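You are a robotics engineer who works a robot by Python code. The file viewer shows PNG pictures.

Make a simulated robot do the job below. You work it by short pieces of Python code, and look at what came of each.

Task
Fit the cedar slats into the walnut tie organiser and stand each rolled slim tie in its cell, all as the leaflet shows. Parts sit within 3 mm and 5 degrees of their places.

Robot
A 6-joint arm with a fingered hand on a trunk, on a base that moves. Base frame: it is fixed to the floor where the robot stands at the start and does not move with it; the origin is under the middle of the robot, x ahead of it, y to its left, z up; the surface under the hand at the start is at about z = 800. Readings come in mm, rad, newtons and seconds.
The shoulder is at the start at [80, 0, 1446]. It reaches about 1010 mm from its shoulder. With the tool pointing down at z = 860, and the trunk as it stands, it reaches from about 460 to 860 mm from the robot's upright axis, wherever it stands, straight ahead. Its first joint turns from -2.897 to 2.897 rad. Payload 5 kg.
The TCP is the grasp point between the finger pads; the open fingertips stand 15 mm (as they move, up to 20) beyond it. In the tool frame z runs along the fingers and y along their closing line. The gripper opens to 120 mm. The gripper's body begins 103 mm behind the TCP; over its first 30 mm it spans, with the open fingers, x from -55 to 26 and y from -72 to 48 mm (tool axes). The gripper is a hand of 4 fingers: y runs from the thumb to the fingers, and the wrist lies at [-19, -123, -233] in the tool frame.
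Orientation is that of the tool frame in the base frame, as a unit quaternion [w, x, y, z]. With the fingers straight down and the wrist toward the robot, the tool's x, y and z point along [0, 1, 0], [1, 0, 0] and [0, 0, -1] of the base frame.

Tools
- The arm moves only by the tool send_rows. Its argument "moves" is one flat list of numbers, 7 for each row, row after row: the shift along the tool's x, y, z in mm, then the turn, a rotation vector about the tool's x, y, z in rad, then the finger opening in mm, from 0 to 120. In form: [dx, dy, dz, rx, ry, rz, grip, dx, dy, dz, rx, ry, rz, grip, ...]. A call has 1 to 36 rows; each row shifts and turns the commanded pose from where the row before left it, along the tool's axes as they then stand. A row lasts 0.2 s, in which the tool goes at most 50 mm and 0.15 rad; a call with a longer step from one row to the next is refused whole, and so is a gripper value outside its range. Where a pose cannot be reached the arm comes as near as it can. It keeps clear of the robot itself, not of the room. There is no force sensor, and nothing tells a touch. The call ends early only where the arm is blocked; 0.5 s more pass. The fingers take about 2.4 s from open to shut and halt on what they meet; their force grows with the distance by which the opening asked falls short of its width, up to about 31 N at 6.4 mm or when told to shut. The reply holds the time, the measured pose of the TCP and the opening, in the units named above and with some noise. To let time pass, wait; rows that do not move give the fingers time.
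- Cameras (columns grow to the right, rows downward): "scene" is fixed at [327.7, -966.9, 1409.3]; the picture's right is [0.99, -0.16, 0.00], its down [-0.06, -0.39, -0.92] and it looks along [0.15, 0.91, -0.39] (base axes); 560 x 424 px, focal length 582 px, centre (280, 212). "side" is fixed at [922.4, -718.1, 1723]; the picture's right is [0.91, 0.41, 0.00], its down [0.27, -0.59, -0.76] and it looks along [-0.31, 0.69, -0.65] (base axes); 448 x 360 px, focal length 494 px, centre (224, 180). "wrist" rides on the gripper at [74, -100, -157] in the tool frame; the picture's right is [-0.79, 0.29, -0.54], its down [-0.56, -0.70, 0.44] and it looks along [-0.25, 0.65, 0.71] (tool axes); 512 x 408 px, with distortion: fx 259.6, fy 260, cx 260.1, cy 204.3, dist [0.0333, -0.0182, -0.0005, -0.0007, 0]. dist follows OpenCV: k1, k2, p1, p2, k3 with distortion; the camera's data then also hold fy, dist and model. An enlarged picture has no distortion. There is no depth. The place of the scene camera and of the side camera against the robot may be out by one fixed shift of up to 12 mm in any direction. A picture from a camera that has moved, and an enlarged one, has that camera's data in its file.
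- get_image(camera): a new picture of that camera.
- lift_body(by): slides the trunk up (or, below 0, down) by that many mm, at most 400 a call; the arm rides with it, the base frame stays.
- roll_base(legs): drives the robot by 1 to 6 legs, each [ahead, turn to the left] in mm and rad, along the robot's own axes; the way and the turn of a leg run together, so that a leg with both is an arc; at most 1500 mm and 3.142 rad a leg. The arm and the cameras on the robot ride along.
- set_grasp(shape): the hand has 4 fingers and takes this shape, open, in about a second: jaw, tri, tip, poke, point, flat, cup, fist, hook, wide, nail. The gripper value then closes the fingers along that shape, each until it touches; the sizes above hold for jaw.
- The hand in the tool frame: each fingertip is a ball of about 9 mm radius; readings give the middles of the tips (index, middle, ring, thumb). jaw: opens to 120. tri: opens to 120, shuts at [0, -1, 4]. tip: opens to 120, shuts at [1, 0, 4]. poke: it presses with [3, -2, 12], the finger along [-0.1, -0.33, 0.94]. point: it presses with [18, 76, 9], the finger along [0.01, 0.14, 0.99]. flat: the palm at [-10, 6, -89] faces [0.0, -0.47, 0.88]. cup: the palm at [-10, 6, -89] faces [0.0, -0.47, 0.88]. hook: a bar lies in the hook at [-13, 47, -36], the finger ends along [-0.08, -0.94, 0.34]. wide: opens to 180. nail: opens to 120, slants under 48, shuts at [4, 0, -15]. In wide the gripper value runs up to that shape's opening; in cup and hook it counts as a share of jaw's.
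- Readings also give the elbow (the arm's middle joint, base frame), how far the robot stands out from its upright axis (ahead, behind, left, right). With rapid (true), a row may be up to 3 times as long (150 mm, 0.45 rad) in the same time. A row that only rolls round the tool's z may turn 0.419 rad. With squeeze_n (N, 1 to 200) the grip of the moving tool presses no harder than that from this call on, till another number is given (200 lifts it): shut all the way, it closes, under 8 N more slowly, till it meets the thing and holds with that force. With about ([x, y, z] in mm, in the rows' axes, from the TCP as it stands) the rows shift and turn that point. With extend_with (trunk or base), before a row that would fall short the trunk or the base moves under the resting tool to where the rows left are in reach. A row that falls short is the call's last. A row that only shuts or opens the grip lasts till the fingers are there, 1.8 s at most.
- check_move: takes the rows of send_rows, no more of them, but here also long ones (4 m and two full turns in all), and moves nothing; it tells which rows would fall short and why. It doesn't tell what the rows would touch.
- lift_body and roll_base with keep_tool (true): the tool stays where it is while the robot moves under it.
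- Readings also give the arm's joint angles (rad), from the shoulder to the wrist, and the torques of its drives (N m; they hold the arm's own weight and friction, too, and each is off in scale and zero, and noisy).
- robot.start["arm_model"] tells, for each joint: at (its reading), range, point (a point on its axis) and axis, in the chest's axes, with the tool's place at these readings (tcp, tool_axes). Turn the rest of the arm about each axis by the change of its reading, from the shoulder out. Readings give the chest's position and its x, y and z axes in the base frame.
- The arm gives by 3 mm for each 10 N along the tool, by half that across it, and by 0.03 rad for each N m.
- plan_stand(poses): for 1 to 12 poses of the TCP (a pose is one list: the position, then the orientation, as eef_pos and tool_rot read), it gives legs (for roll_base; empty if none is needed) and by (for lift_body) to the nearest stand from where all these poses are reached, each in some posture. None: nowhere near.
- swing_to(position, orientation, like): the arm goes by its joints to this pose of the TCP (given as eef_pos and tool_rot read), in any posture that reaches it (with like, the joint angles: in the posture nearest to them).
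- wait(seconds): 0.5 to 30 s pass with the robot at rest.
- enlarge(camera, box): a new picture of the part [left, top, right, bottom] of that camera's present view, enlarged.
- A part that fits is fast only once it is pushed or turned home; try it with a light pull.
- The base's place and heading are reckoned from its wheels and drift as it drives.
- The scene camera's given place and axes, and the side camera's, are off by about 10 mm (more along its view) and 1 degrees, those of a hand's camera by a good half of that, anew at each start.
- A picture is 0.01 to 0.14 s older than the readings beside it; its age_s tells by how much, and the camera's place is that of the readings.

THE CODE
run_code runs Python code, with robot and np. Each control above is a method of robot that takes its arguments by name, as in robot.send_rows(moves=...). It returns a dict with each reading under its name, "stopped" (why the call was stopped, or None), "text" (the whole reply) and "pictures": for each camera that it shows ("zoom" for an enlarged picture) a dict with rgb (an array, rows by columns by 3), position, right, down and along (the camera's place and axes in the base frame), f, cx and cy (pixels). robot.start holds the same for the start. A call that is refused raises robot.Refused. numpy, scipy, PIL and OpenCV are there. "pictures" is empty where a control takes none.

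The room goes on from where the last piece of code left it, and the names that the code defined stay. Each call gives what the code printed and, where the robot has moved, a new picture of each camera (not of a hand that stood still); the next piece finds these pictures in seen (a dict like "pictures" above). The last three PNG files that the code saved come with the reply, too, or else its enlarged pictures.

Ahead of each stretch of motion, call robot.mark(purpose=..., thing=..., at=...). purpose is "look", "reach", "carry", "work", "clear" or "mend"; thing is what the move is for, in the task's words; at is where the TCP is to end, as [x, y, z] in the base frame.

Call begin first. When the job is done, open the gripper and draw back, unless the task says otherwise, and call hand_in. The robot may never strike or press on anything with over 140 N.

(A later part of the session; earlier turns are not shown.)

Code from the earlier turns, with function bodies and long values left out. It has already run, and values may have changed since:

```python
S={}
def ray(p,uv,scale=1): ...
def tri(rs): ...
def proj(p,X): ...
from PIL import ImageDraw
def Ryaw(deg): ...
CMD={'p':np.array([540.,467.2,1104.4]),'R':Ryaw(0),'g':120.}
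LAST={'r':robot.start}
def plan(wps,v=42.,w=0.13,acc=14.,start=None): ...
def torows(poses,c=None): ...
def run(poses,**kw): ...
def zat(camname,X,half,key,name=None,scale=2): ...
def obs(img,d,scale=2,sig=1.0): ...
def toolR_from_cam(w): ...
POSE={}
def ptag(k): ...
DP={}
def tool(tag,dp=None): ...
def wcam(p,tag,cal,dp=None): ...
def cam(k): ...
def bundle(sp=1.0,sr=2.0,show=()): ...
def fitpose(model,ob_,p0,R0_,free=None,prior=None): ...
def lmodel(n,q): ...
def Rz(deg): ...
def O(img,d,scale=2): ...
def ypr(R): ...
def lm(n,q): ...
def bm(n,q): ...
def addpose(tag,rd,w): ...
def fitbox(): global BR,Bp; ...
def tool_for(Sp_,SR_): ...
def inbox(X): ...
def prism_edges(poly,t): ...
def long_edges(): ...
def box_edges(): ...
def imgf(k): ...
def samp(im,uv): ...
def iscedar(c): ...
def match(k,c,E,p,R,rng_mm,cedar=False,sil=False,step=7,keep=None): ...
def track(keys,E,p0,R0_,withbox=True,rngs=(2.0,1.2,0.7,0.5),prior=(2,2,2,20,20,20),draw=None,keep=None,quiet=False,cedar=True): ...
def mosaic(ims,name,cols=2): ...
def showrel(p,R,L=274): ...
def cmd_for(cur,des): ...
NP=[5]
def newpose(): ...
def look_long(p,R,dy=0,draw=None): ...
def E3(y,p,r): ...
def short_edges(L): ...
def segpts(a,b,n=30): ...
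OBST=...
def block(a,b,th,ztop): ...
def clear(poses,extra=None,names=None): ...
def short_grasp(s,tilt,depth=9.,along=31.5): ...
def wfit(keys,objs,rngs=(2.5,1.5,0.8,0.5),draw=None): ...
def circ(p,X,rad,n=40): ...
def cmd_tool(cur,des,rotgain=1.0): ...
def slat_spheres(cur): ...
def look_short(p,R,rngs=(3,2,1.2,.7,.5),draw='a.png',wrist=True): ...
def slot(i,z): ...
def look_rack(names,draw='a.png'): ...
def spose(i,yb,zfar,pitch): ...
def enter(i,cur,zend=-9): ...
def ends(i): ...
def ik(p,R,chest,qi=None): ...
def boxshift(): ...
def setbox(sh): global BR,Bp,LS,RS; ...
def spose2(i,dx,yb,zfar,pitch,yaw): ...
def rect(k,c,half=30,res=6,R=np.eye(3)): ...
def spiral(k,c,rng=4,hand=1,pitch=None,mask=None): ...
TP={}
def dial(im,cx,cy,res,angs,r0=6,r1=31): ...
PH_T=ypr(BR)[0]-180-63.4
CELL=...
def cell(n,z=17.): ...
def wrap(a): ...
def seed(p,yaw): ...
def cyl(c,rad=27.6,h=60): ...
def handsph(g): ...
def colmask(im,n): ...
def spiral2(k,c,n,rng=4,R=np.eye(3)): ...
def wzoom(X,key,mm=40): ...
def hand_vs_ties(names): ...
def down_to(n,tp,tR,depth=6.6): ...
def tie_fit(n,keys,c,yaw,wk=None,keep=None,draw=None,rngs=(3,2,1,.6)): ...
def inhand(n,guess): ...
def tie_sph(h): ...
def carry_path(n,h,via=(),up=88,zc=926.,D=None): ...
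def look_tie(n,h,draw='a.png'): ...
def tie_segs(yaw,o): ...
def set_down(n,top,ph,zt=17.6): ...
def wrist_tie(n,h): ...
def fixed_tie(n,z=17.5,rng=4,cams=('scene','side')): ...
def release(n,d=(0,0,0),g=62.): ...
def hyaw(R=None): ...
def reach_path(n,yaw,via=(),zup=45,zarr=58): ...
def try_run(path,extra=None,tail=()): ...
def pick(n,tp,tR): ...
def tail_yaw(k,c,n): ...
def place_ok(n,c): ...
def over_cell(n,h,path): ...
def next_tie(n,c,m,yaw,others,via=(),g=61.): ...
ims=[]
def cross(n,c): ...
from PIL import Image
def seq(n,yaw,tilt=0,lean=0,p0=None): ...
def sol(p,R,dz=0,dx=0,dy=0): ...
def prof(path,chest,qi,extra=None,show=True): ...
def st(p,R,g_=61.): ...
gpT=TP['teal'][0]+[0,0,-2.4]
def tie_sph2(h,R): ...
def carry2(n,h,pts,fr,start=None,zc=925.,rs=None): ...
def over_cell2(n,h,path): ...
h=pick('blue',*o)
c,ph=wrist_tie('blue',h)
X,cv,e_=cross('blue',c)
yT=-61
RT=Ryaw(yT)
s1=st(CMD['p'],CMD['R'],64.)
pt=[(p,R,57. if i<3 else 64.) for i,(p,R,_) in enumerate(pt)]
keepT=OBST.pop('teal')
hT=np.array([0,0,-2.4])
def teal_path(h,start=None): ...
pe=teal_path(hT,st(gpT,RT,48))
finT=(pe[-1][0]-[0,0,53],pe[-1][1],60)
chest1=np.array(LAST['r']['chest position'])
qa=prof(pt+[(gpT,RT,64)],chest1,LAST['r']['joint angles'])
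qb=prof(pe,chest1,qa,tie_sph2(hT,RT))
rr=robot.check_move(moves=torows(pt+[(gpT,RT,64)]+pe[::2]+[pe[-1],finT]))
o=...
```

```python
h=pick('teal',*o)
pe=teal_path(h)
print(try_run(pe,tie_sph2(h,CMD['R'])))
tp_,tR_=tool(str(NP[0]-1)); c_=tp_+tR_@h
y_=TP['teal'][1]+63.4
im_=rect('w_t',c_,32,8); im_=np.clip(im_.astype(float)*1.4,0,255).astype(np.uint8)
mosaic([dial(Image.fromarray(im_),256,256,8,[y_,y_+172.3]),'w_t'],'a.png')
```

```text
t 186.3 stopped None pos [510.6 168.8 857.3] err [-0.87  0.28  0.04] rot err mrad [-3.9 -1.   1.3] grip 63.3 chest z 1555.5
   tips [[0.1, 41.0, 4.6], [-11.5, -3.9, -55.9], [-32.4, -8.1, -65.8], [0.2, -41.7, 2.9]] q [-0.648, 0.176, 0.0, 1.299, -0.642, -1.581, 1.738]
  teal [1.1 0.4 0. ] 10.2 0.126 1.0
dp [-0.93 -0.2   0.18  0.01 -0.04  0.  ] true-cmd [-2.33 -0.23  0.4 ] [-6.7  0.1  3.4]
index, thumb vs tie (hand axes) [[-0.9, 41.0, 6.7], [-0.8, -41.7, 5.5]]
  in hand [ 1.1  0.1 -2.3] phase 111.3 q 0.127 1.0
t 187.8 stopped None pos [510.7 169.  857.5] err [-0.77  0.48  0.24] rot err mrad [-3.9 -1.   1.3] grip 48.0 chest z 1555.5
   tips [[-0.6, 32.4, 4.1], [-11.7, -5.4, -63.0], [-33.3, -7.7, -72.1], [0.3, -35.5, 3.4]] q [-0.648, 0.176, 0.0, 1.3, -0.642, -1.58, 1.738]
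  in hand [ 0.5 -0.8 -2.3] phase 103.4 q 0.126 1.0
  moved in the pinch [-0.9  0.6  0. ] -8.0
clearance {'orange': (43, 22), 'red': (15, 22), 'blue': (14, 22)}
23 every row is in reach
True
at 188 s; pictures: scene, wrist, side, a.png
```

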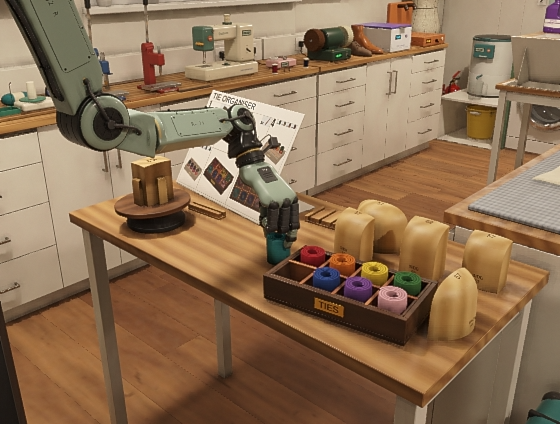

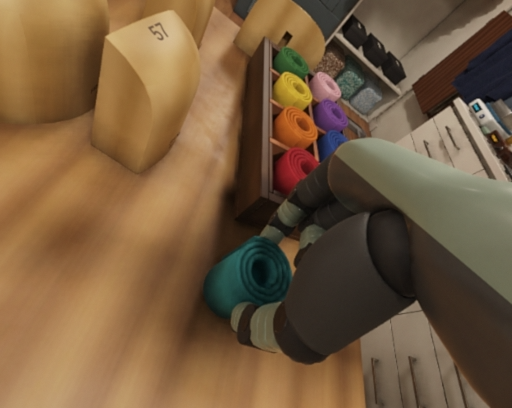

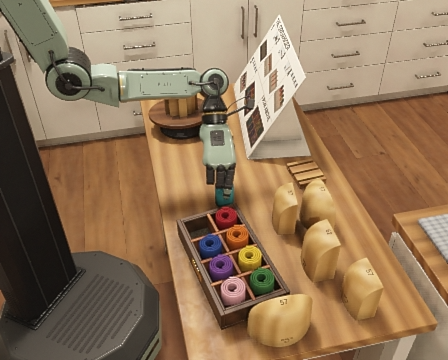

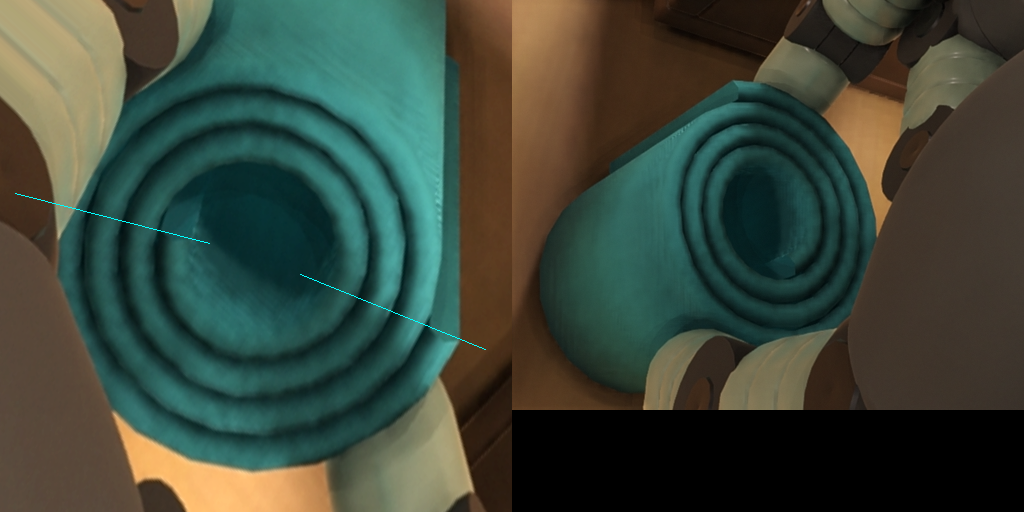

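```python
c=over_cell2('teal',h,pe)
```

```text
clearance {'orange': (43, 22), 'red': (15, 22), 'blue': (14, 22)}
23 every row is in reach
t 192.8 stopped None pos [515.1  12.7 921.8] err [-1.36  0.49 -0.85] rot err mrad [4.  6.  1.4] grip 47.0 chest z 1555.5
   tips [[-0.6, 32.4, 4.1], [-11.1, -3.3, -68.9], [-33.1, -4.5, -77.4], [-1.0, -34.7, 4.6]] q [0.237, 0.223, 0.0, 1.426, 0.644, -1.782, -1.716]
wfit 111 125 [ 0.27 -0.06 -1.45  7.3  -5.32  1.47]
  in hand [-0.5 -1.1 -2.3] phase -118.5 q 0.121 0.98
top vs cell [ 1.1 -0.7 67.2] yaw off -11.7 tips z [61.2 59.8]
scene [ 3.  -3.2 67.2] cov 0.41 both [ 0.9  0.5 69. ] 0.24
at 193 s; pictures: scene, wrist, side, a.png
```

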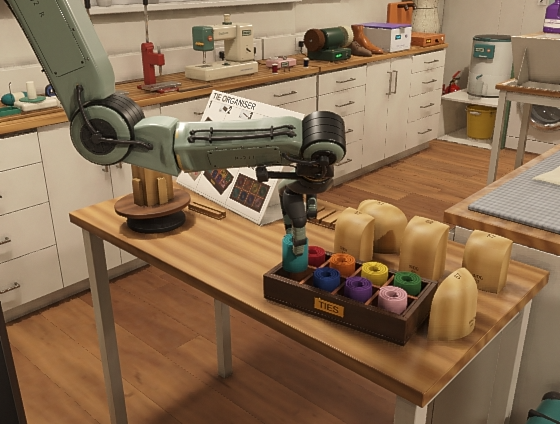

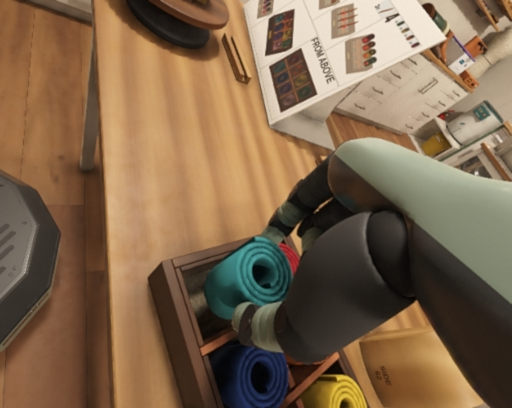

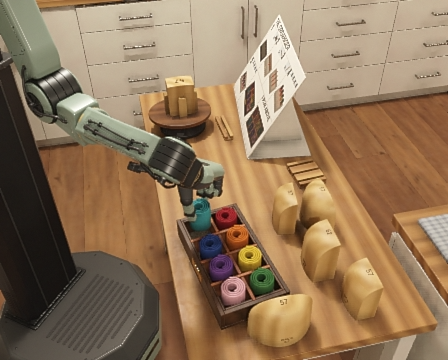

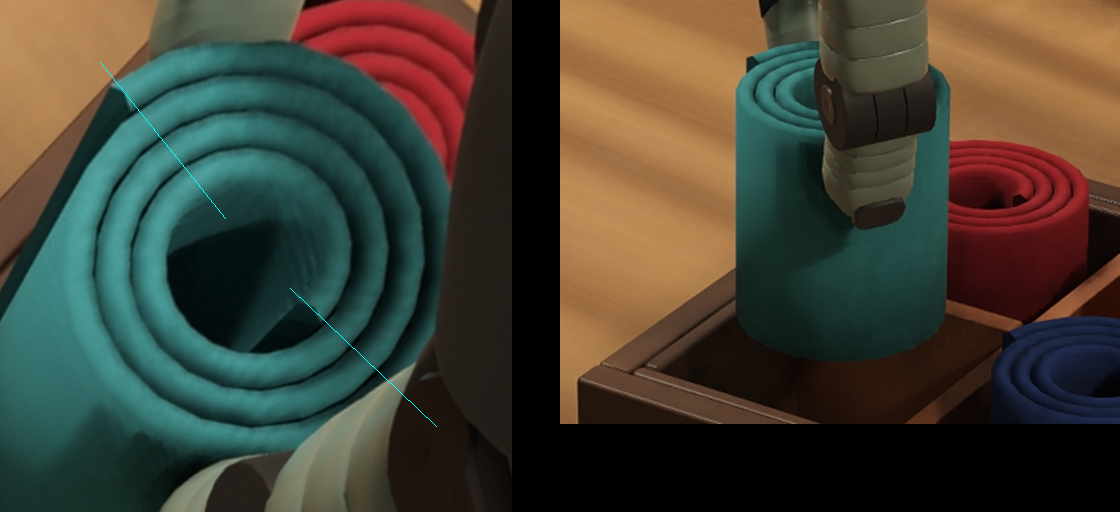

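```python
X,cv,e_=cross('teal',c)
set_down('teal',0.5*(X+c),PH_T,zt=16.2)
c,ph=wrist_tie('teal',h); X,cv,e_=cross('teal',c); fixed_tie('teal',16.2); mosaic([tail_yaw('w_t',c,'teal'),'f_tealscene','f_tealside'],'a.png')
```

```text
scene [ 3.  -3.2 67.2] cov 0.41 both [ 0.9  0.5 69. ] 0.23
t 194.5 stopped None pos [516.3  11.9 871.6] err [-0.84  0.42  0.85] rot err mrad [ 4.   6.  -0.6] grip 47.0 chest z 1555.5
   tips [[-0.6, 32.4, 4.1], [-11.1, -3.3, -68.9], [-33.1, -4.5, -77.4], [0.1, -33.3, 4.4]] q [0.239, 0.239, 0.0, 1.251, 0.628, -1.656, -1.81]
wfit 91 97 [ 0.19 -0.33 -1.1  12.96  0.46  5.37]
  in hand [ 0.1 -1.2 -2.4] phase -116.2 q 0.121 0.98
top vs cell [ 0.2  0.1 16.9] yaw off -9.4 tips z [11.   9.6]
scene [ 1.5 -0.5 16.9] cov 0.4 both [ 0.2  1.2 18.2] 0.18
teal scene [ 2.2 -1.6] yaw 21.7 q 0.10 cov 0.40 | lside [ 1.1 -1. ] yaw -21.1 q 0.10 cov 0.73
at 195 s; pictures: scene, wrist, side, a.png
```

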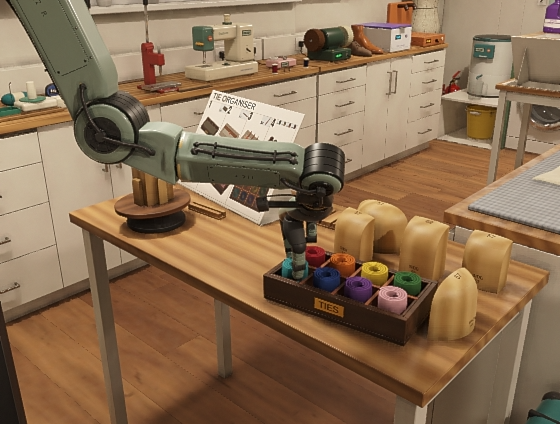

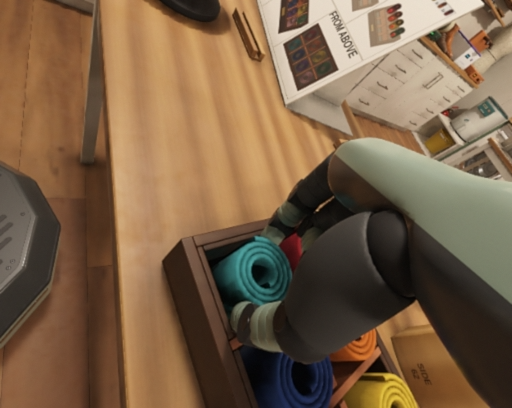

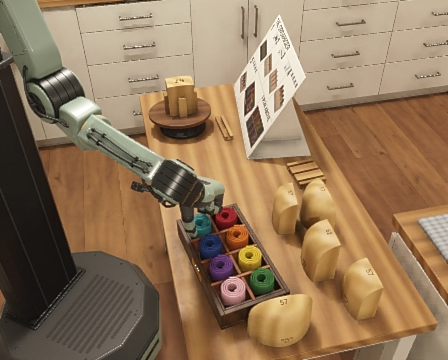

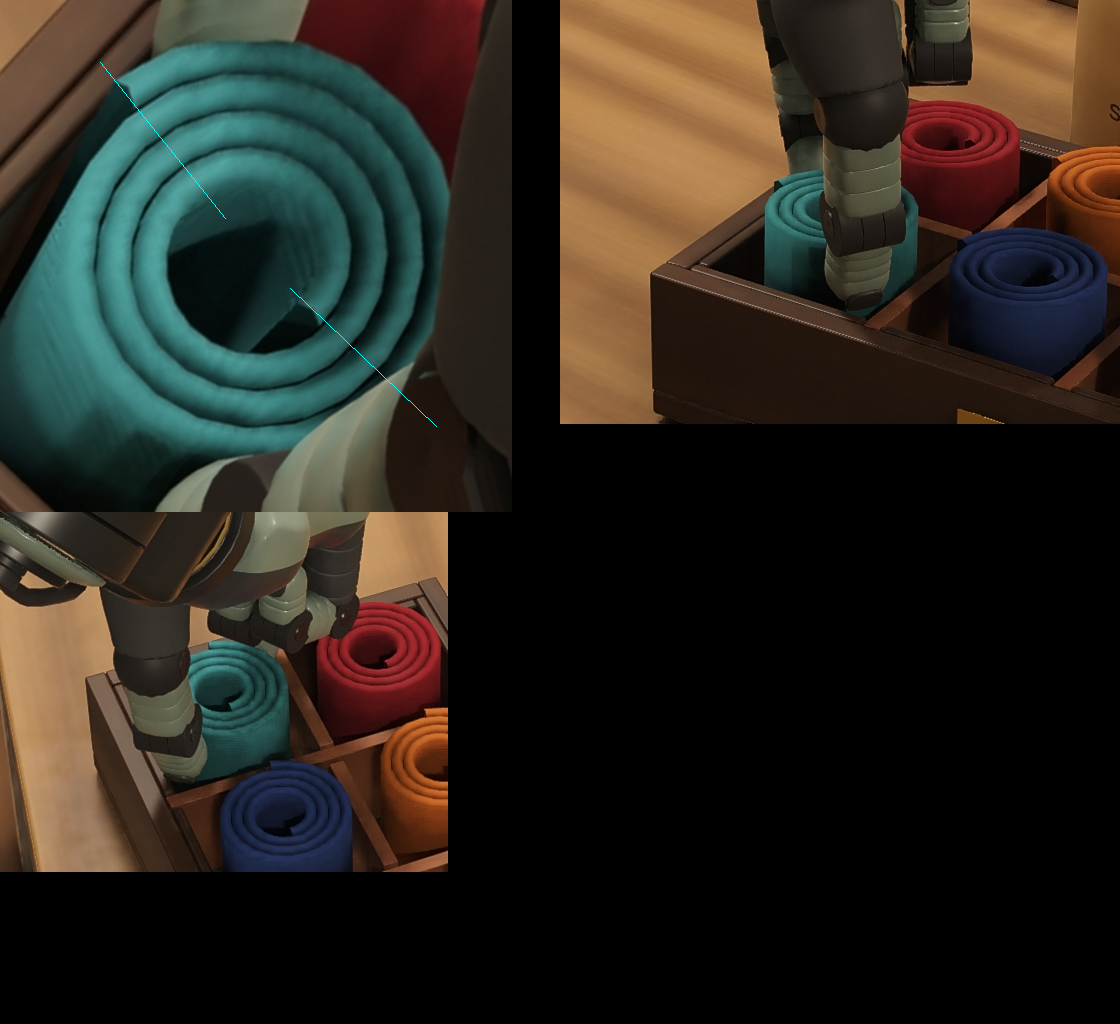

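```python
cc=inbox(cell('teal'))[0]*[1,1,0]
rays=[ray(cam('w_t'),proj(cam('w_t'),c)[0])]
for k in ('f_tealscene','f_tealside'):
    c2,ph2,a2,cv2=spiral2(k,c,'teal',rng=3); print(k,(inbox(c2)[0]-cc).round(1),round(wrap(ph2-PH_T)),round(cv2,2)); rays.append(ray(cam(k),proj(cam(k),c2)[0]))
X3,e3=tri(rays); print((inbox(X3)[0]-cc).round(1),np.round(e3,2))
from PIL import ImageDraw
ims=[]
for k in ('f_tealscene','f_tealside'):
    im=Image.fromarray(S[k]['rgb']).resize((S[k]['rgb'].shape[1]*2,S[k]['rgb'].shape[0]*2),Image.LANCZOS); d=ImageDraw.Draw(im)
    for nm,Cc in (('teal',X3),('blue',cell('blue',15.4)+BR@[-1.3,-.5,0])):
        t_=np.linspace(0,2*np.pi,60); P=Cc+np.c_[np.cos(t_),np.sin(t_),0*t_]*11; uv=(proj(cam(k),P)+.5)*2-.5
        for u in uv: d.point(tuple(u),fill=(255,255,0))
        P=Cc+np.c_[np.cos(t_),np.sin(t_),0*t_]*24; uv=(proj(cam(k),P)+.5)*2-.5
        for u in uv: d.point(tuple(u),fill=(255,255,0))
    w,hh=im.size; ims.append(im.crop((w//2-220,hh//2-160,w//2+340,hh//2+340)))
mosaic(ims,'a.png')
```

```text
f_tealscene [ 1.5 -0.5 16.9] 23 0.4
Traceback (most recent call last):
  File "code123", line 4, in <module>
    c2,ph2,a2,cv2=spiral2(k,c,'teal',rng=3); print(k,(inbox(c2)[0]-cc).round(1),round(wrap(ph2-PH_T)),round(cv2,2)); rays.append(ray(cam(k),proj(cam(k),c2)[0]))
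                  ~~~~~~~^^^^^^^^^^^^^^^^^^
  File "code81", line 20, in spiral2
    half=30;res=3; rgb=rect(k,c,half,res,R); mk=colmask(rgb,n)
                                                ~~~~~~~^^^^^^^
  File "code81", line 15, in colmask
    hsv=cv2.cvtColor(im,cv2.COLOR_RGB2HSV).astype(float); h,s,v=hsv[...,0]*2,hsv[...,1]/255,hsv[...,2]
        ^^^^^^^^^^^^
AttributeError: 'numpy.float64' object has no attribute 'cvtColor'
at 195 s; pictures: none, as the robot has not moved
```

```python
import cv2
rays=[ray(cam('w_t'),proj(cam('w_t'),c)[0])]
for k in ('f_tealscene','f_tealside'):
    c2,ph2,a2,cov2=spiral2(k,c,'teal',rng=3); print(k,(inbox(c2)[0]-cc).round(1),round(wrap(ph2-PH_T)),round(cov2,2)); rays.append(ray(cam(k),proj(cam(k),c2)[0]))
X3,e3=tri(rays); print((inbox(X3)[0]-cc).round(1),np.round(e3,2))
from PIL import ImageDraw
ims=[]
for k in ('f_tealscene','f_tealside'):
    im=Image.fromarray(S[k]['rgb']).resize((S[k]['rgb'].shape[1]*2,S[k]['rgb'].shape[0]*2),Image.LANCZOS); d=ImageDraw.Draw(im)
    for nm,Cc in (('teal',X3),('blue',cell('blue',15.4)+BR@[-1.3,-.5,0])):
        t_=np.linspace(0,2*np.pi,60)
        for rad in (11,24):
            P=Cc+np.c_[np.cos(t_),np.sin(t_),0*t_]*rad; uv=(proj(cam(k),P)+.5)*2-.5
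            for u in uv: d.point(tuple(u),fill=(255,255,0))
    w,hh=im.size; ims.append(im.crop((w//2-220,hh//2-160,w//2+340,hh//2+340)))
mosaic(ims,'a.png')
```

```text
f_tealscene [ 1.5 -0.5 16.9] 23 0.4
f_tealside [ 0.5 -0.8 16.9] -20 0.73
[ 0.6 -0.3 16.9] [0.54 0.66 0.5 ]
at 195 s; pictures: a.png
```

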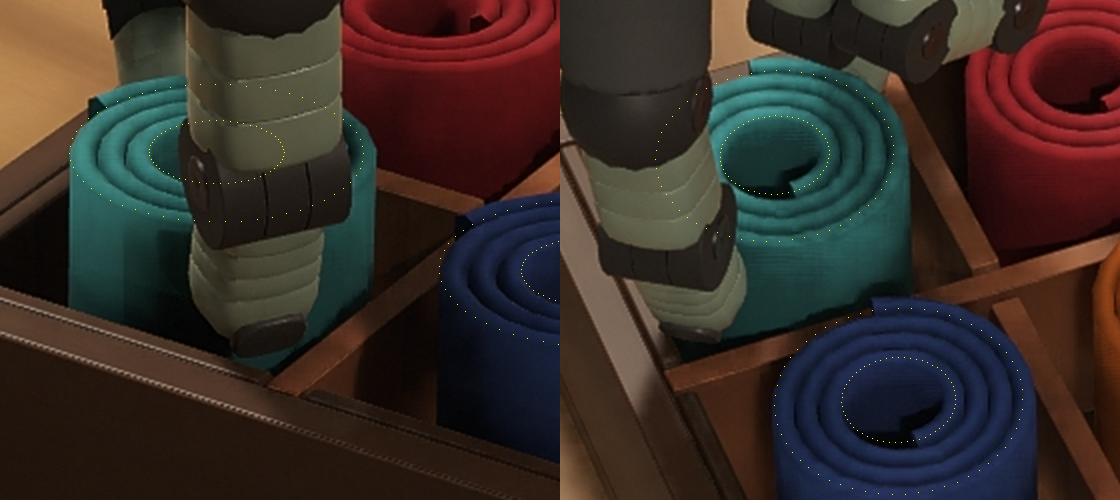

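```python
OBST['teal']=cyl(cell('teal',16.2))
p_=CMD['p']+[0,0,-0.8]; endp=np.array([485.,60,990])
pf=plan([dict(p=p_+[0,0,18],v=18,r=5),dict(p=p_+[0,0,60],r=35),dict(p=endp,R=Ryaw(75))],v=45,w=0.14,start=st(p_,CMD['R'],60.))
pf=[(p,R,60. if i<3 else 80.) for i,(p,R,_) in enumerate(pf)]
if try_run(pf):
    release('teal',d=(0,0,-0.8),g=60.)
    robot.mark(purpose='clear',thing='teal tie',at=list(map(float,endp)))
    run(pf)
    for nm in CELL: fixed_tie(nm,15.3)
    print(boxshift())
    zat('scene',Bp,175,'z1'); zat('side',Bp,150,'z2')
    Image.fromarray(S['z1']['rgb']).resize((1120,848),Image.LANCZOS).save('s1.png'); Image.fromarray(S['z2']['rgb']).resize((1120,900),Image.LANCZOS).save('s2.png')
```

```text
clearance {'orange': (43, 0), 'red': (10, 0), 'blue': (11, 0), 'teal': (1, 0)}
7 every row is in reach
t 196.4 stopped None pos [516.   12.6 870.9] err [-1.15  1.12  0.95] rot err mrad [ 2.   4.  -2.6] grip 62.4 chest z 1555.5
   tips [[0.4, 38.9, 5.2], [-10.7, -3.4, -56.0], [-32.4, -7.9, -66.4], [0.3, -44.1, 3.0]] q [0.241, 0.241, 0.0, 1.25, 0.628, -1.653, -1.812]
t 198.3 stopped None pos [483.   62.3 990.7] err [-2.   2.3  0.7] rot err mrad [0.3 2.  1.2] grip 76.7 chest z 1555.5
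   tips [[-0.2, 49.1, 5.7], [-10.7, -3.4, -56.0], [-33.4, -6.9, -66.0], [-0.6, -50.1, 2.7]] q [0.159, 0.056, 0.0, 1.841, 0.658, -1.773, -1.29]
green scene [0.3 1.1] yaw -3.0 q 0.11 cov 0.99 | nside [0.3 1.2] yaw -0.1 q 0.11 cov 0.98 | tri [ 0.3  1.2 15.3] 0.01
yellow scene [-0.3 -0.8] yaw -4.1 q 0.08 cov 0.97 | wside [-0.5 -0.7] yaw -0.9 q 0.09 cov 0.98 | tri [-0.4 -0.7 15.3] 0.05
orange scene [ 1.2 -0.4] yaw 1.7 q 0.09 cov 1.00 | eside [ 1.1 -0.2] yaw 2.6 q 0.10 cov 0.99 | tri [ 1.  -0.1 15.5] 0.03
red scene [0.2 0.4] yaw 6.2 q 0.09 cov 1.00 | dside [0.1 0.8] yaw 6.7 q 0.10 cov 1.00 | tri [-0.1  0.8 15.5] 0.05
pink scene [ 0.7 -0.6] yaw -3.4 q 0.09 cov 1.00 | kside [ 0.5 -0.5] yaw 0.9 q 0.10 cov 1.00 | tri [ 0.6 -0.5 15.3] 0.07
purple scene [-0.2 -0.1] yaw 4.1 q 0.10 cov 0.99 | eside [-0.4  0.1] yaw 7.9 q 0.11 cov 0.99 | tri [-0.4  0.1 15.4] 0.07
blue scene [-1.5 -1. ] yaw -7.1 q 0.10 cov 0.99 | eside [-1.7 -0.7] yaw -3.0 q 0.10 cov 0.99 | tri [-1.7 -0.6 15.5] 0.08
teal scene [ 2.1 -3.1] yaw -6.6 q 0.11 cov 0.99 | lside [ 2.  -2.7] yaw -2.3 q 0.11 cov 0.99 | tri [ 1.8 -2.6 15.6] 0.05
box shift (x,y mm, mrad) [-0.06  0.03  0.12] 202 240
[-0.06  0.03  0.12]
at 198 s; pictures: scene, wrist, side, s1.png, s2.png
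```

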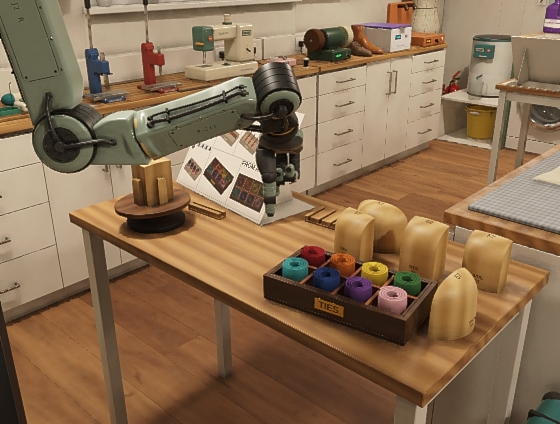

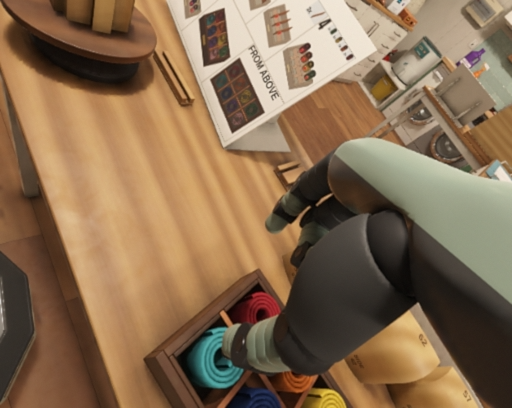

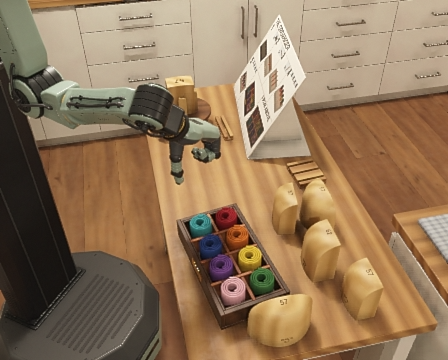

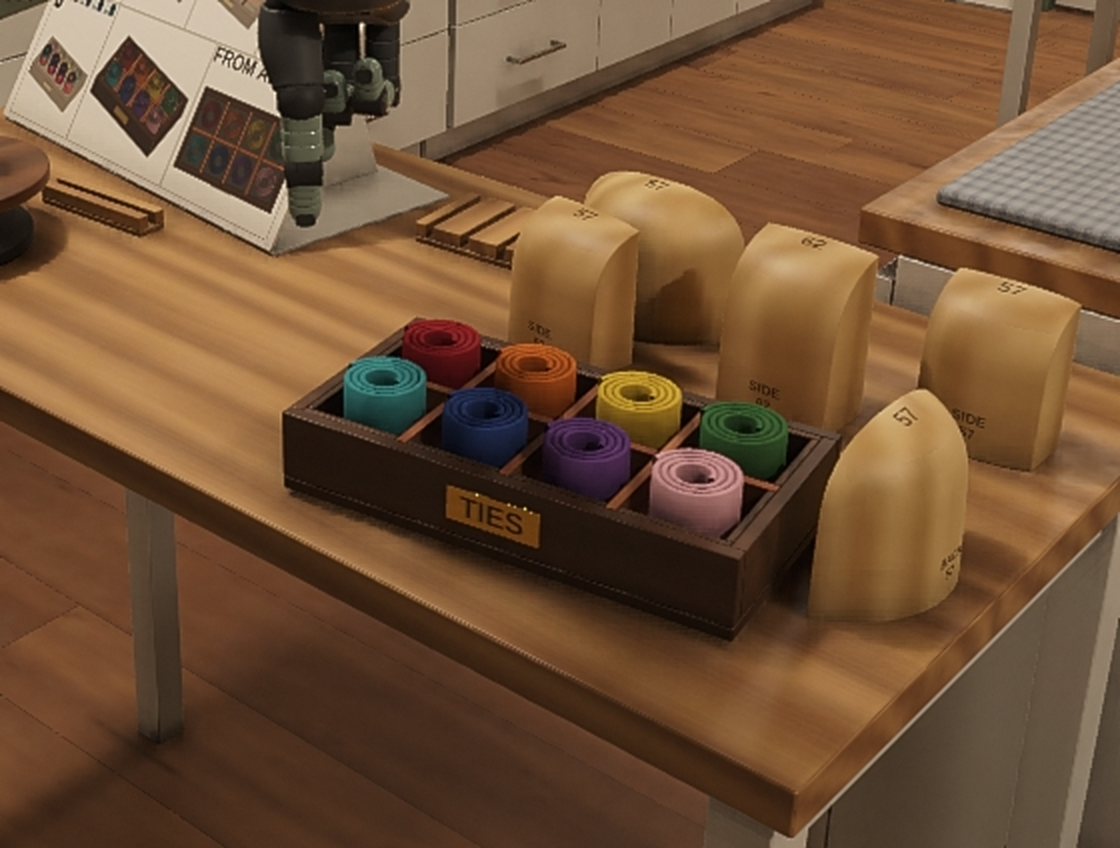

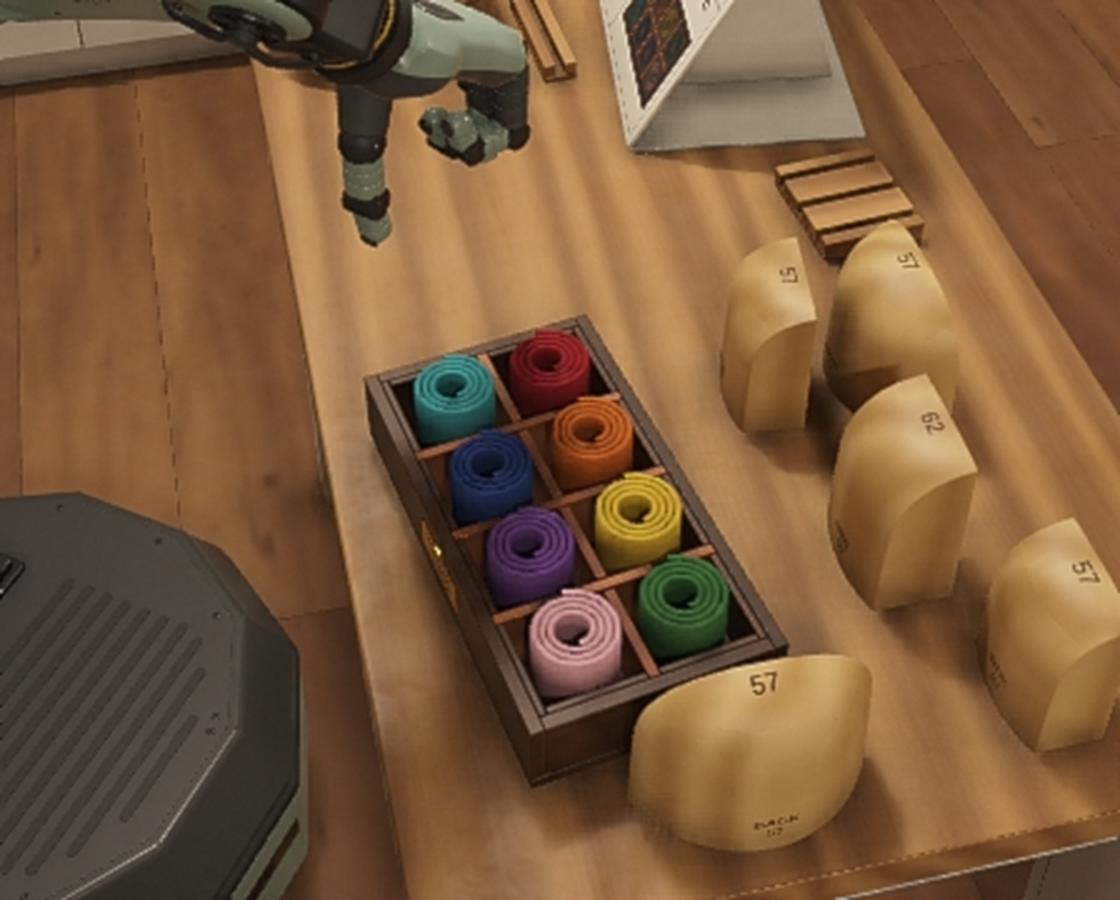

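```python
POS={}
ims=[]
for nm in ['red','orange','yellow','green','teal','blue','purple','pink']:
    out=fixed_tie(nm,15.3); Xn,_=tri([ray(cam(k),proj(cam(k),c_)[0]) for k,c_,*_ in out]); POS[nm]=Xn
    zat('side',Xn,36,'d_'+nm)
    y_=PH_T+63.4; im_=rect('d_'+nm,Xn,32,8); im_=np.clip(im_.astype(float)*(1.7 if nm in('blue','purple','green','red') else 1.15),0,255).astype(np.uint8)
    ims.append(dial(Image.fromarray(im_),256,256,8,[y_,y_+172.3]))
def grid(ims,fn,cols=2):
    w,hh=ims[0].size; G=Image.new('RGB',(w*cols,hh*((len(ims)+cols-1)//cols)))
    for i,im in enumerate(ims): G.paste(im,(w*(i%cols),hh*(i//cols)))
    G.save(fn)
grid(ims[:4],'g1.png'); grid(ims[4:],'g2.png')
```

```text
red scene [0.2 0.4] yaw 5.9 q 0.09 cov 1.00 | dside [0.1 0.8] yaw 6.7 q 0.10 cov 1.00 | tri [-0.1  0.8 15.5] 0.06
orange scene [ 1.2 -0.4] yaw 1.8 q 0.09 cov 1.00 | eside [ 1.1 -0.2] yaw 2.5 q 0.10 cov 1.00 | tri [ 1.  -0.1 15.4] 0.03
yellow scene [-0.3 -0.8] yaw -4.1 q 0.08 cov 0.97 | wside [-0.5 -0.7] yaw -0.8 q 0.09 cov 0.97 | tri [-0.4 -0.7 15.3] 0.05
green scene [0.3 1.1] yaw -3.0 q 0.11 cov 0.99 | nside [0.3 1.2] yaw 0.0 q 0.11 cov 0.98 | tri [ 0.3  1.2 15.4] 0.01
teal scene [ 2.1 -3.1] yaw -6.5 q 0.11 cov 0.99 | lside [ 2.  -2.7] yaw -2.4 q 0.11 cov 0.99 | tri [ 1.8 -2.6 15.6] 0.04
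blue scene [-1.5 -1. ] yaw -7.0 q 0.10 cov 0.99 | eside [-1.7 -0.7] yaw -3.0 q 0.10 cov 0.99 | tri [-1.7 -0.6 15.5] 0.08
purple scene [-0.2 -0.1] yaw 4.1 q 0.10 cov 0.99 | eside [-0.4  0.1] yaw 7.9 q 0.11 cov 0.99 | tri [-0.4  0.1 15.4] 0.07
pink scene [ 0.7 -0.6] yaw -3.4 q 0.09 cov 1.00 | kside [ 0.5 -0.5] yaw 0.9 q 0.10 cov 1.00 | tri [ 0.6 -0.5 15.3] 0.06
at 198 s; pictures: g1.png, g2.png
```

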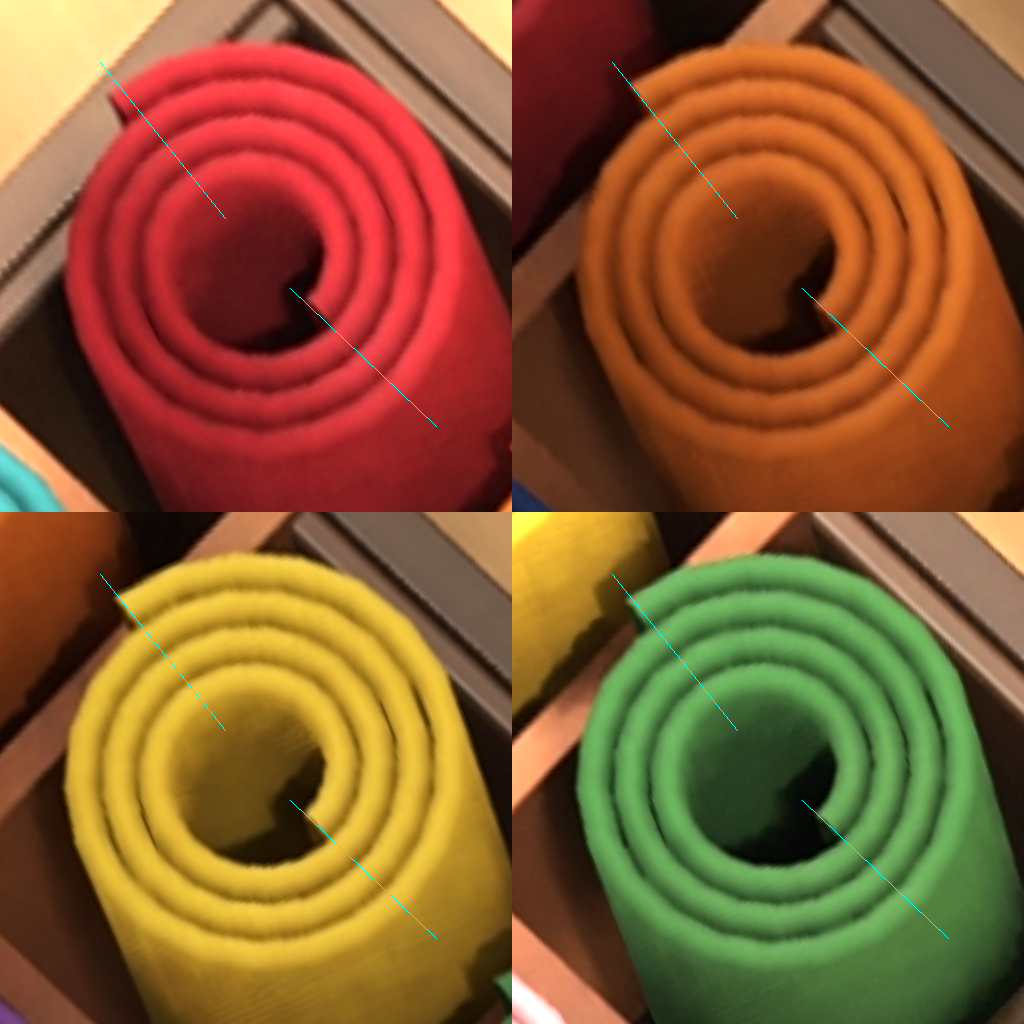

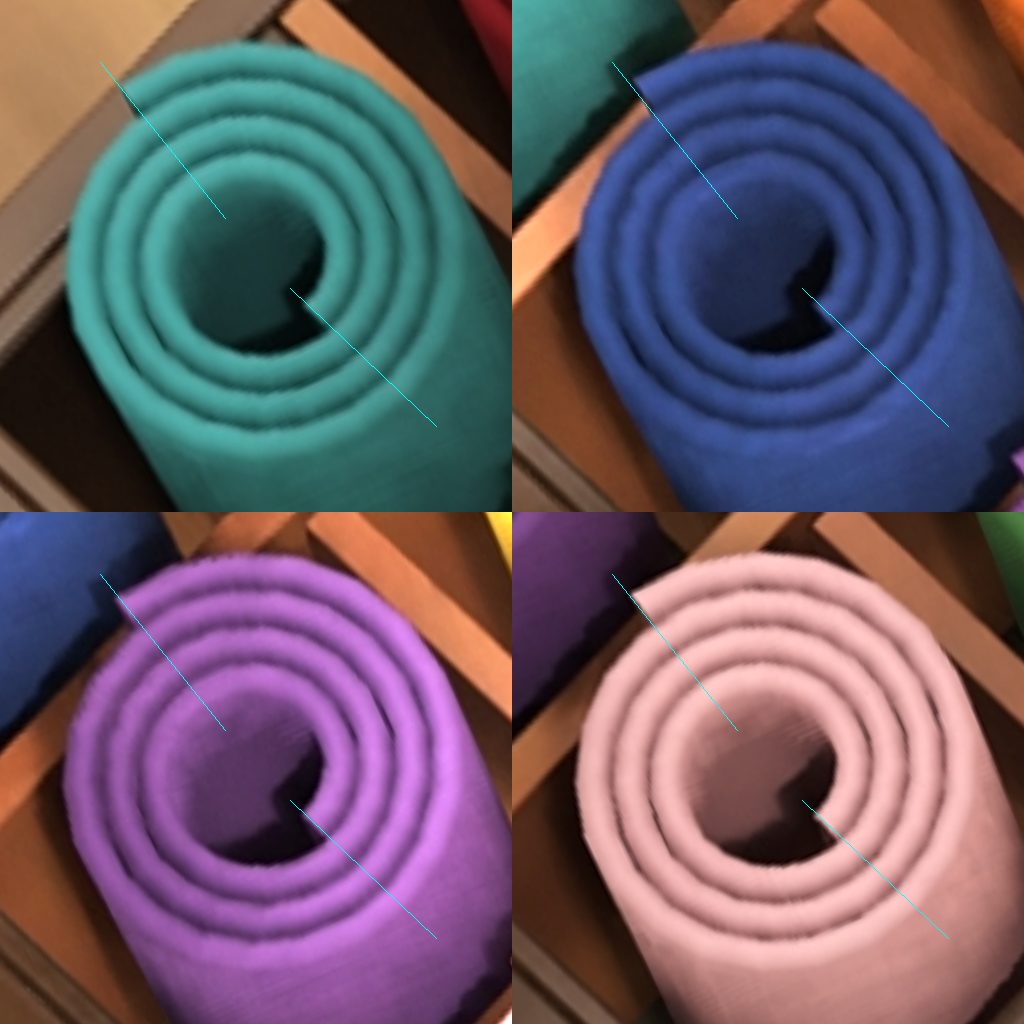

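```python
TP0=dict(TP)
for nm in POS: TP[nm]=[POS[nm].copy(),PH_T]
TP['teal'][0][2]=cell('teal',15.3)[2]
gp=TP['teal'][0]+[0,0,-1.0]
pg=plan([dict(p=gp+[0,0,55],R=Ryaw(90.5),r=30),dict(p=gp+[0,0,22],v=20)],v=45,w=0.14)
pg=[(p,R,59.) for p,R,_ in pg]
if try_run(pg,tail=[(gp,Ryaw(90.5),59.)]):
    robot.mark(purpose='mend',thing='teal tie',at=list(map(float,gp)))
    run(pg); o=hand_vs_ties(['teal','blue']); mosaic(['w_teal','w_blue'],'a.png')
```

```text
clearance {'orange': (39, 7), 'red': (11, 7), 'blue': (12, 7), 'teal': (-2, 7)}
7 every row is in reach
t 200.1 stopped None pos [515.4  14.7 892.1] err [-1.08  0.2  -0.4 ] rot err mrad [2.  4.  5.3] grip 59.1 chest z 1555.5
   tips [[0.6, 37.5, 4.9], [-10.7, -3.4, -56.0], [-33.4, -6.9, -66.0], [0.4, -40.7, 2.6]] q [0.23, 0.229, 0.0, 1.332, 0.628, -1.71, -1.772]
  teal [-0.2 -0.6  0. ] -7.9 0.12 0.99
  blue [-0.2 -1.   0. ] -0.1 0.116 0.66
dp [ 0.22  0.85 -0.15  0.23 -0.12  1.28] true-cmd [-1.52  1.85  0.06] [0.  3.  6.8]
index, thumb vs tie (hand axes) [[2.1, 39.4, -16.2], [1.9, -38.8, -18.5]]
at 200 s; pictures: scene, wrist, side, a.png
```

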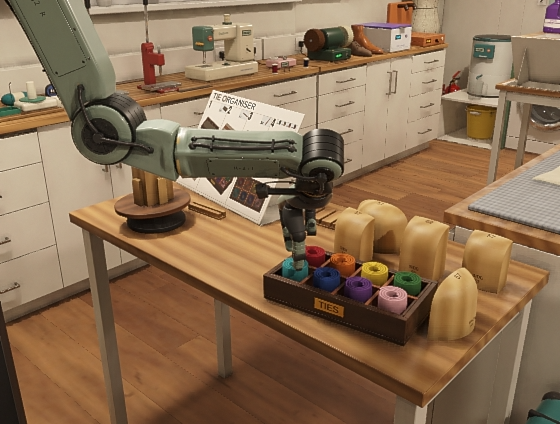

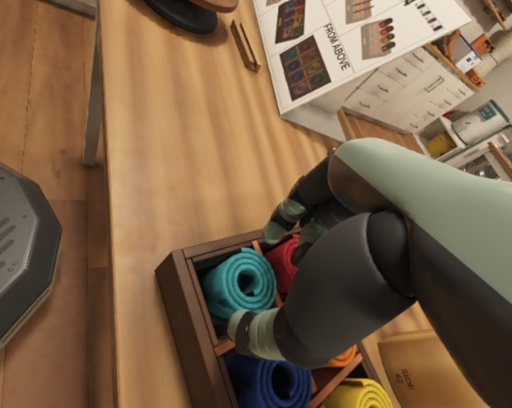

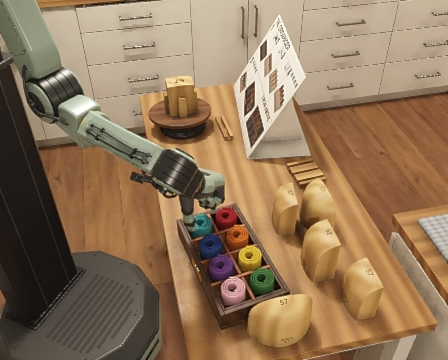

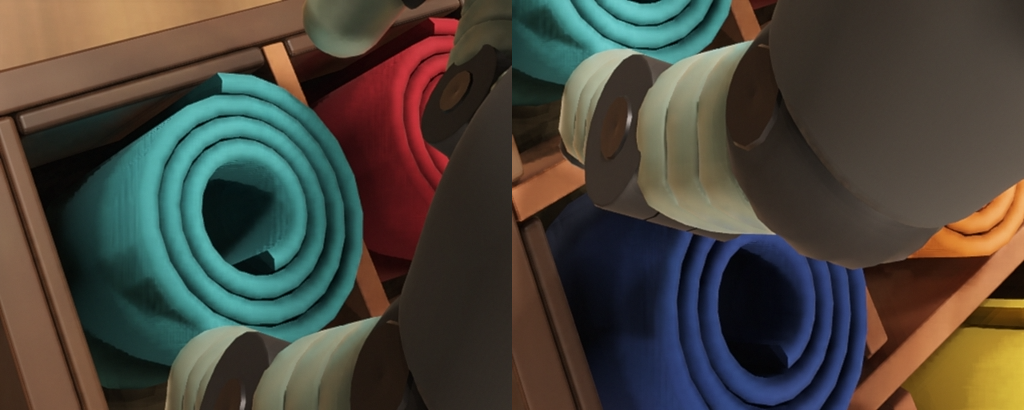

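```python
r=down_to('teal',*o,depth=4.9)
tp_,tR_=hand_vs_ties(['teal','blue']); t0_=str(NP[0]-1)
print('before pinch'); f0=fixed_tie('teal',15.3); hb=inhand('teal',TP['teal'][0])
print('tips z',inbox(tp_+np.array(LAST['r']['fingertips'])[[0,3]]@tR_.T)[:,2].round(1))
r=run([(CMD['p'],CMD['R'],0.)],squeeze_n=5)
t1_=newpose(); DP[t1_]=DP[t0_]+np.r_[POSE[t0_]['pm']-POSE[t1_]['pm'],0,0,0]
h,rel,c,ph=inhand('teal',TP['teal'][0]); print('wrist',(inbox(c)[0]-cc).round(1)); f1=fixed_tie('teal',15.3)
mosaic(['f_tealscene','f_tealside'],'a.png')
```

```text
t 201.1 stopped None pos [517.5  15.8 870.6] err [-0.98  1.55  0.31] rot err mrad [2.  4.  5.3] grip 59.2 chest z 1555.5
   tips [[0.6, 37.5, 4.9], [-10.7, -3.4, -56.0], [-33.4, -6.9, -66.0], [0.4, -40.7, 2.6]] q [0.229, 0.244, 0.0, 1.246, 0.625, -1.653, -1.81]
  teal [-1.  -0.8  0. ] -7.8 0.119 0.99
  blue [-1.5 -1.1  0. ] 4.8 0.102 0.63
dp [ 0.89  0.74  0.34 -0.87 -0.83  2.04] true-cmd [-0.84  2.62  0.94] [0.9 3.9 6.1]
index, thumb vs tie (hand axes) [[-0.6, 39.9, 5.1], [-0.8, -38.3, 2.9]]
before pinch
teal scene [ 2.6 -2.8] yaw 22.3 q 0.10 cov 0.47 | lside [ 1.8 -2.9] yaw -2.2 q 0.10 cov 0.70
  in hand [ 1.2 -2.2 -0.3] phase -117.2 q 0.117 0.99
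tips z [10.1 12.4]
t 202.4 stopped None pos [517.1  15.5 870.9] err [-1.38  1.25  0.61] rot err mrad [-0.   4.   5.3] grip 50.1 chest z 1555.5
   tips [[0.3, 32.9, 4.3], [-11.1, -4.7, -61.4], [-32.4, -8.4, -70.5], [0.0, -34.8, 2.7]] q [0.229, 0.244, 0.0, 1.246, 0.625, -1.653, -1.812]
  in hand [ 0.8 -0.3 -0.3] phase -123.2 q 0.117 1.0
wrist [ 2.9 -4.4 15.3]
teal scene [ 4.1 -3.3] yaw 34.9 q 0.10 cov 0.45 | lside [ 3.2 -3.6] yaw 4.2 q 0.10 cov 0.69
at 202 s; pictures: scene, wrist, side, a.png
```

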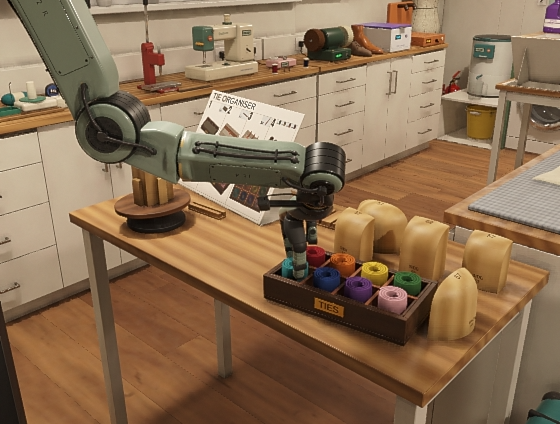

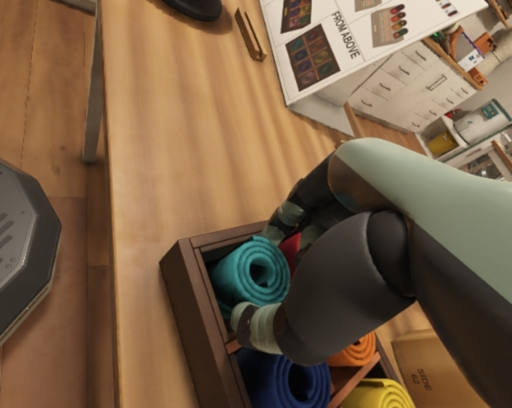

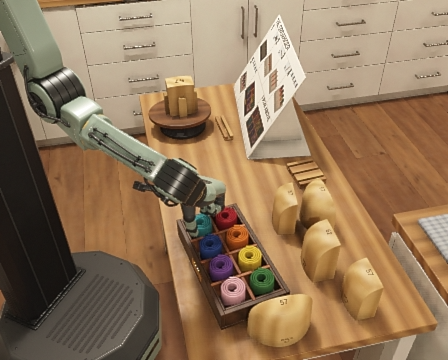

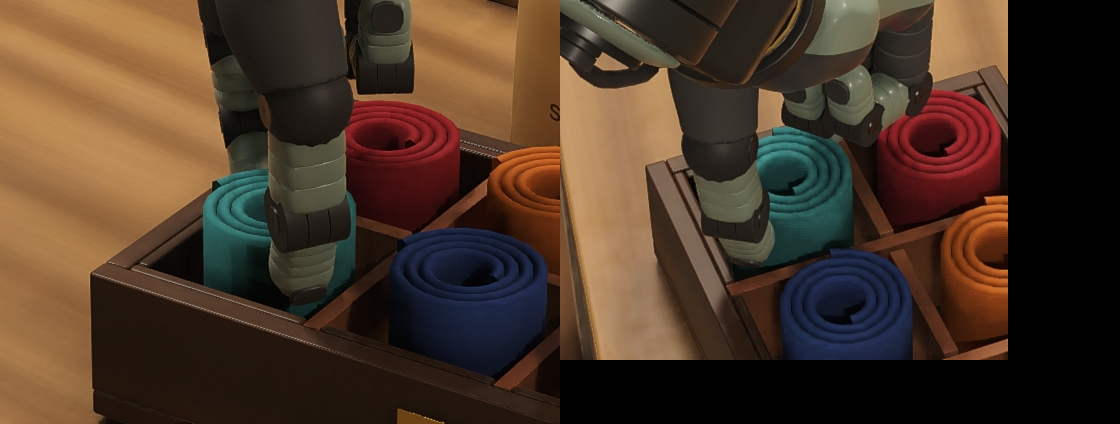

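```python
A_=S['w_teal']; B_=S['w_t']
print(A_['cx'],A_['cy'],A_['f'],B_['cx'],B_['cy'],B_['f'])
ims=[]
for k,top in (('w_teal',TP['teal'][0]),('w_t',c)):
    im=Image.fromarray(np.clip(S[k]['rgb'].astype(float)**0.6*9.5,0,255).astype(np.uint8)).resize((1024,816),Image.LANCZOS); d=ImageDraw.Draw(im)
    t_=np.linspace(0,2*np.pi,120)
    for Cc,col in ((TP['teal'][0],(255,255,0)),(TP['teal'][0]+[0,0,-57],(255,0,255))):
        P=Cc+np.c_[np.cos(t_),np.sin(t_),0*t_]*24.5; uv=(proj(cam(k),P)+.5)*2-.5
        for u in uv: d.ellipse([u[0]-1,u[1]-1,u[0]+1,u[1]+1],fill=col)
    im.save('c_%s.png'%k)
```

```text
246.7 -51.0 987.2 254.2 -54.5 986.6
at 202 s; pictures: c_w_teal.png, c_w_t.png
```

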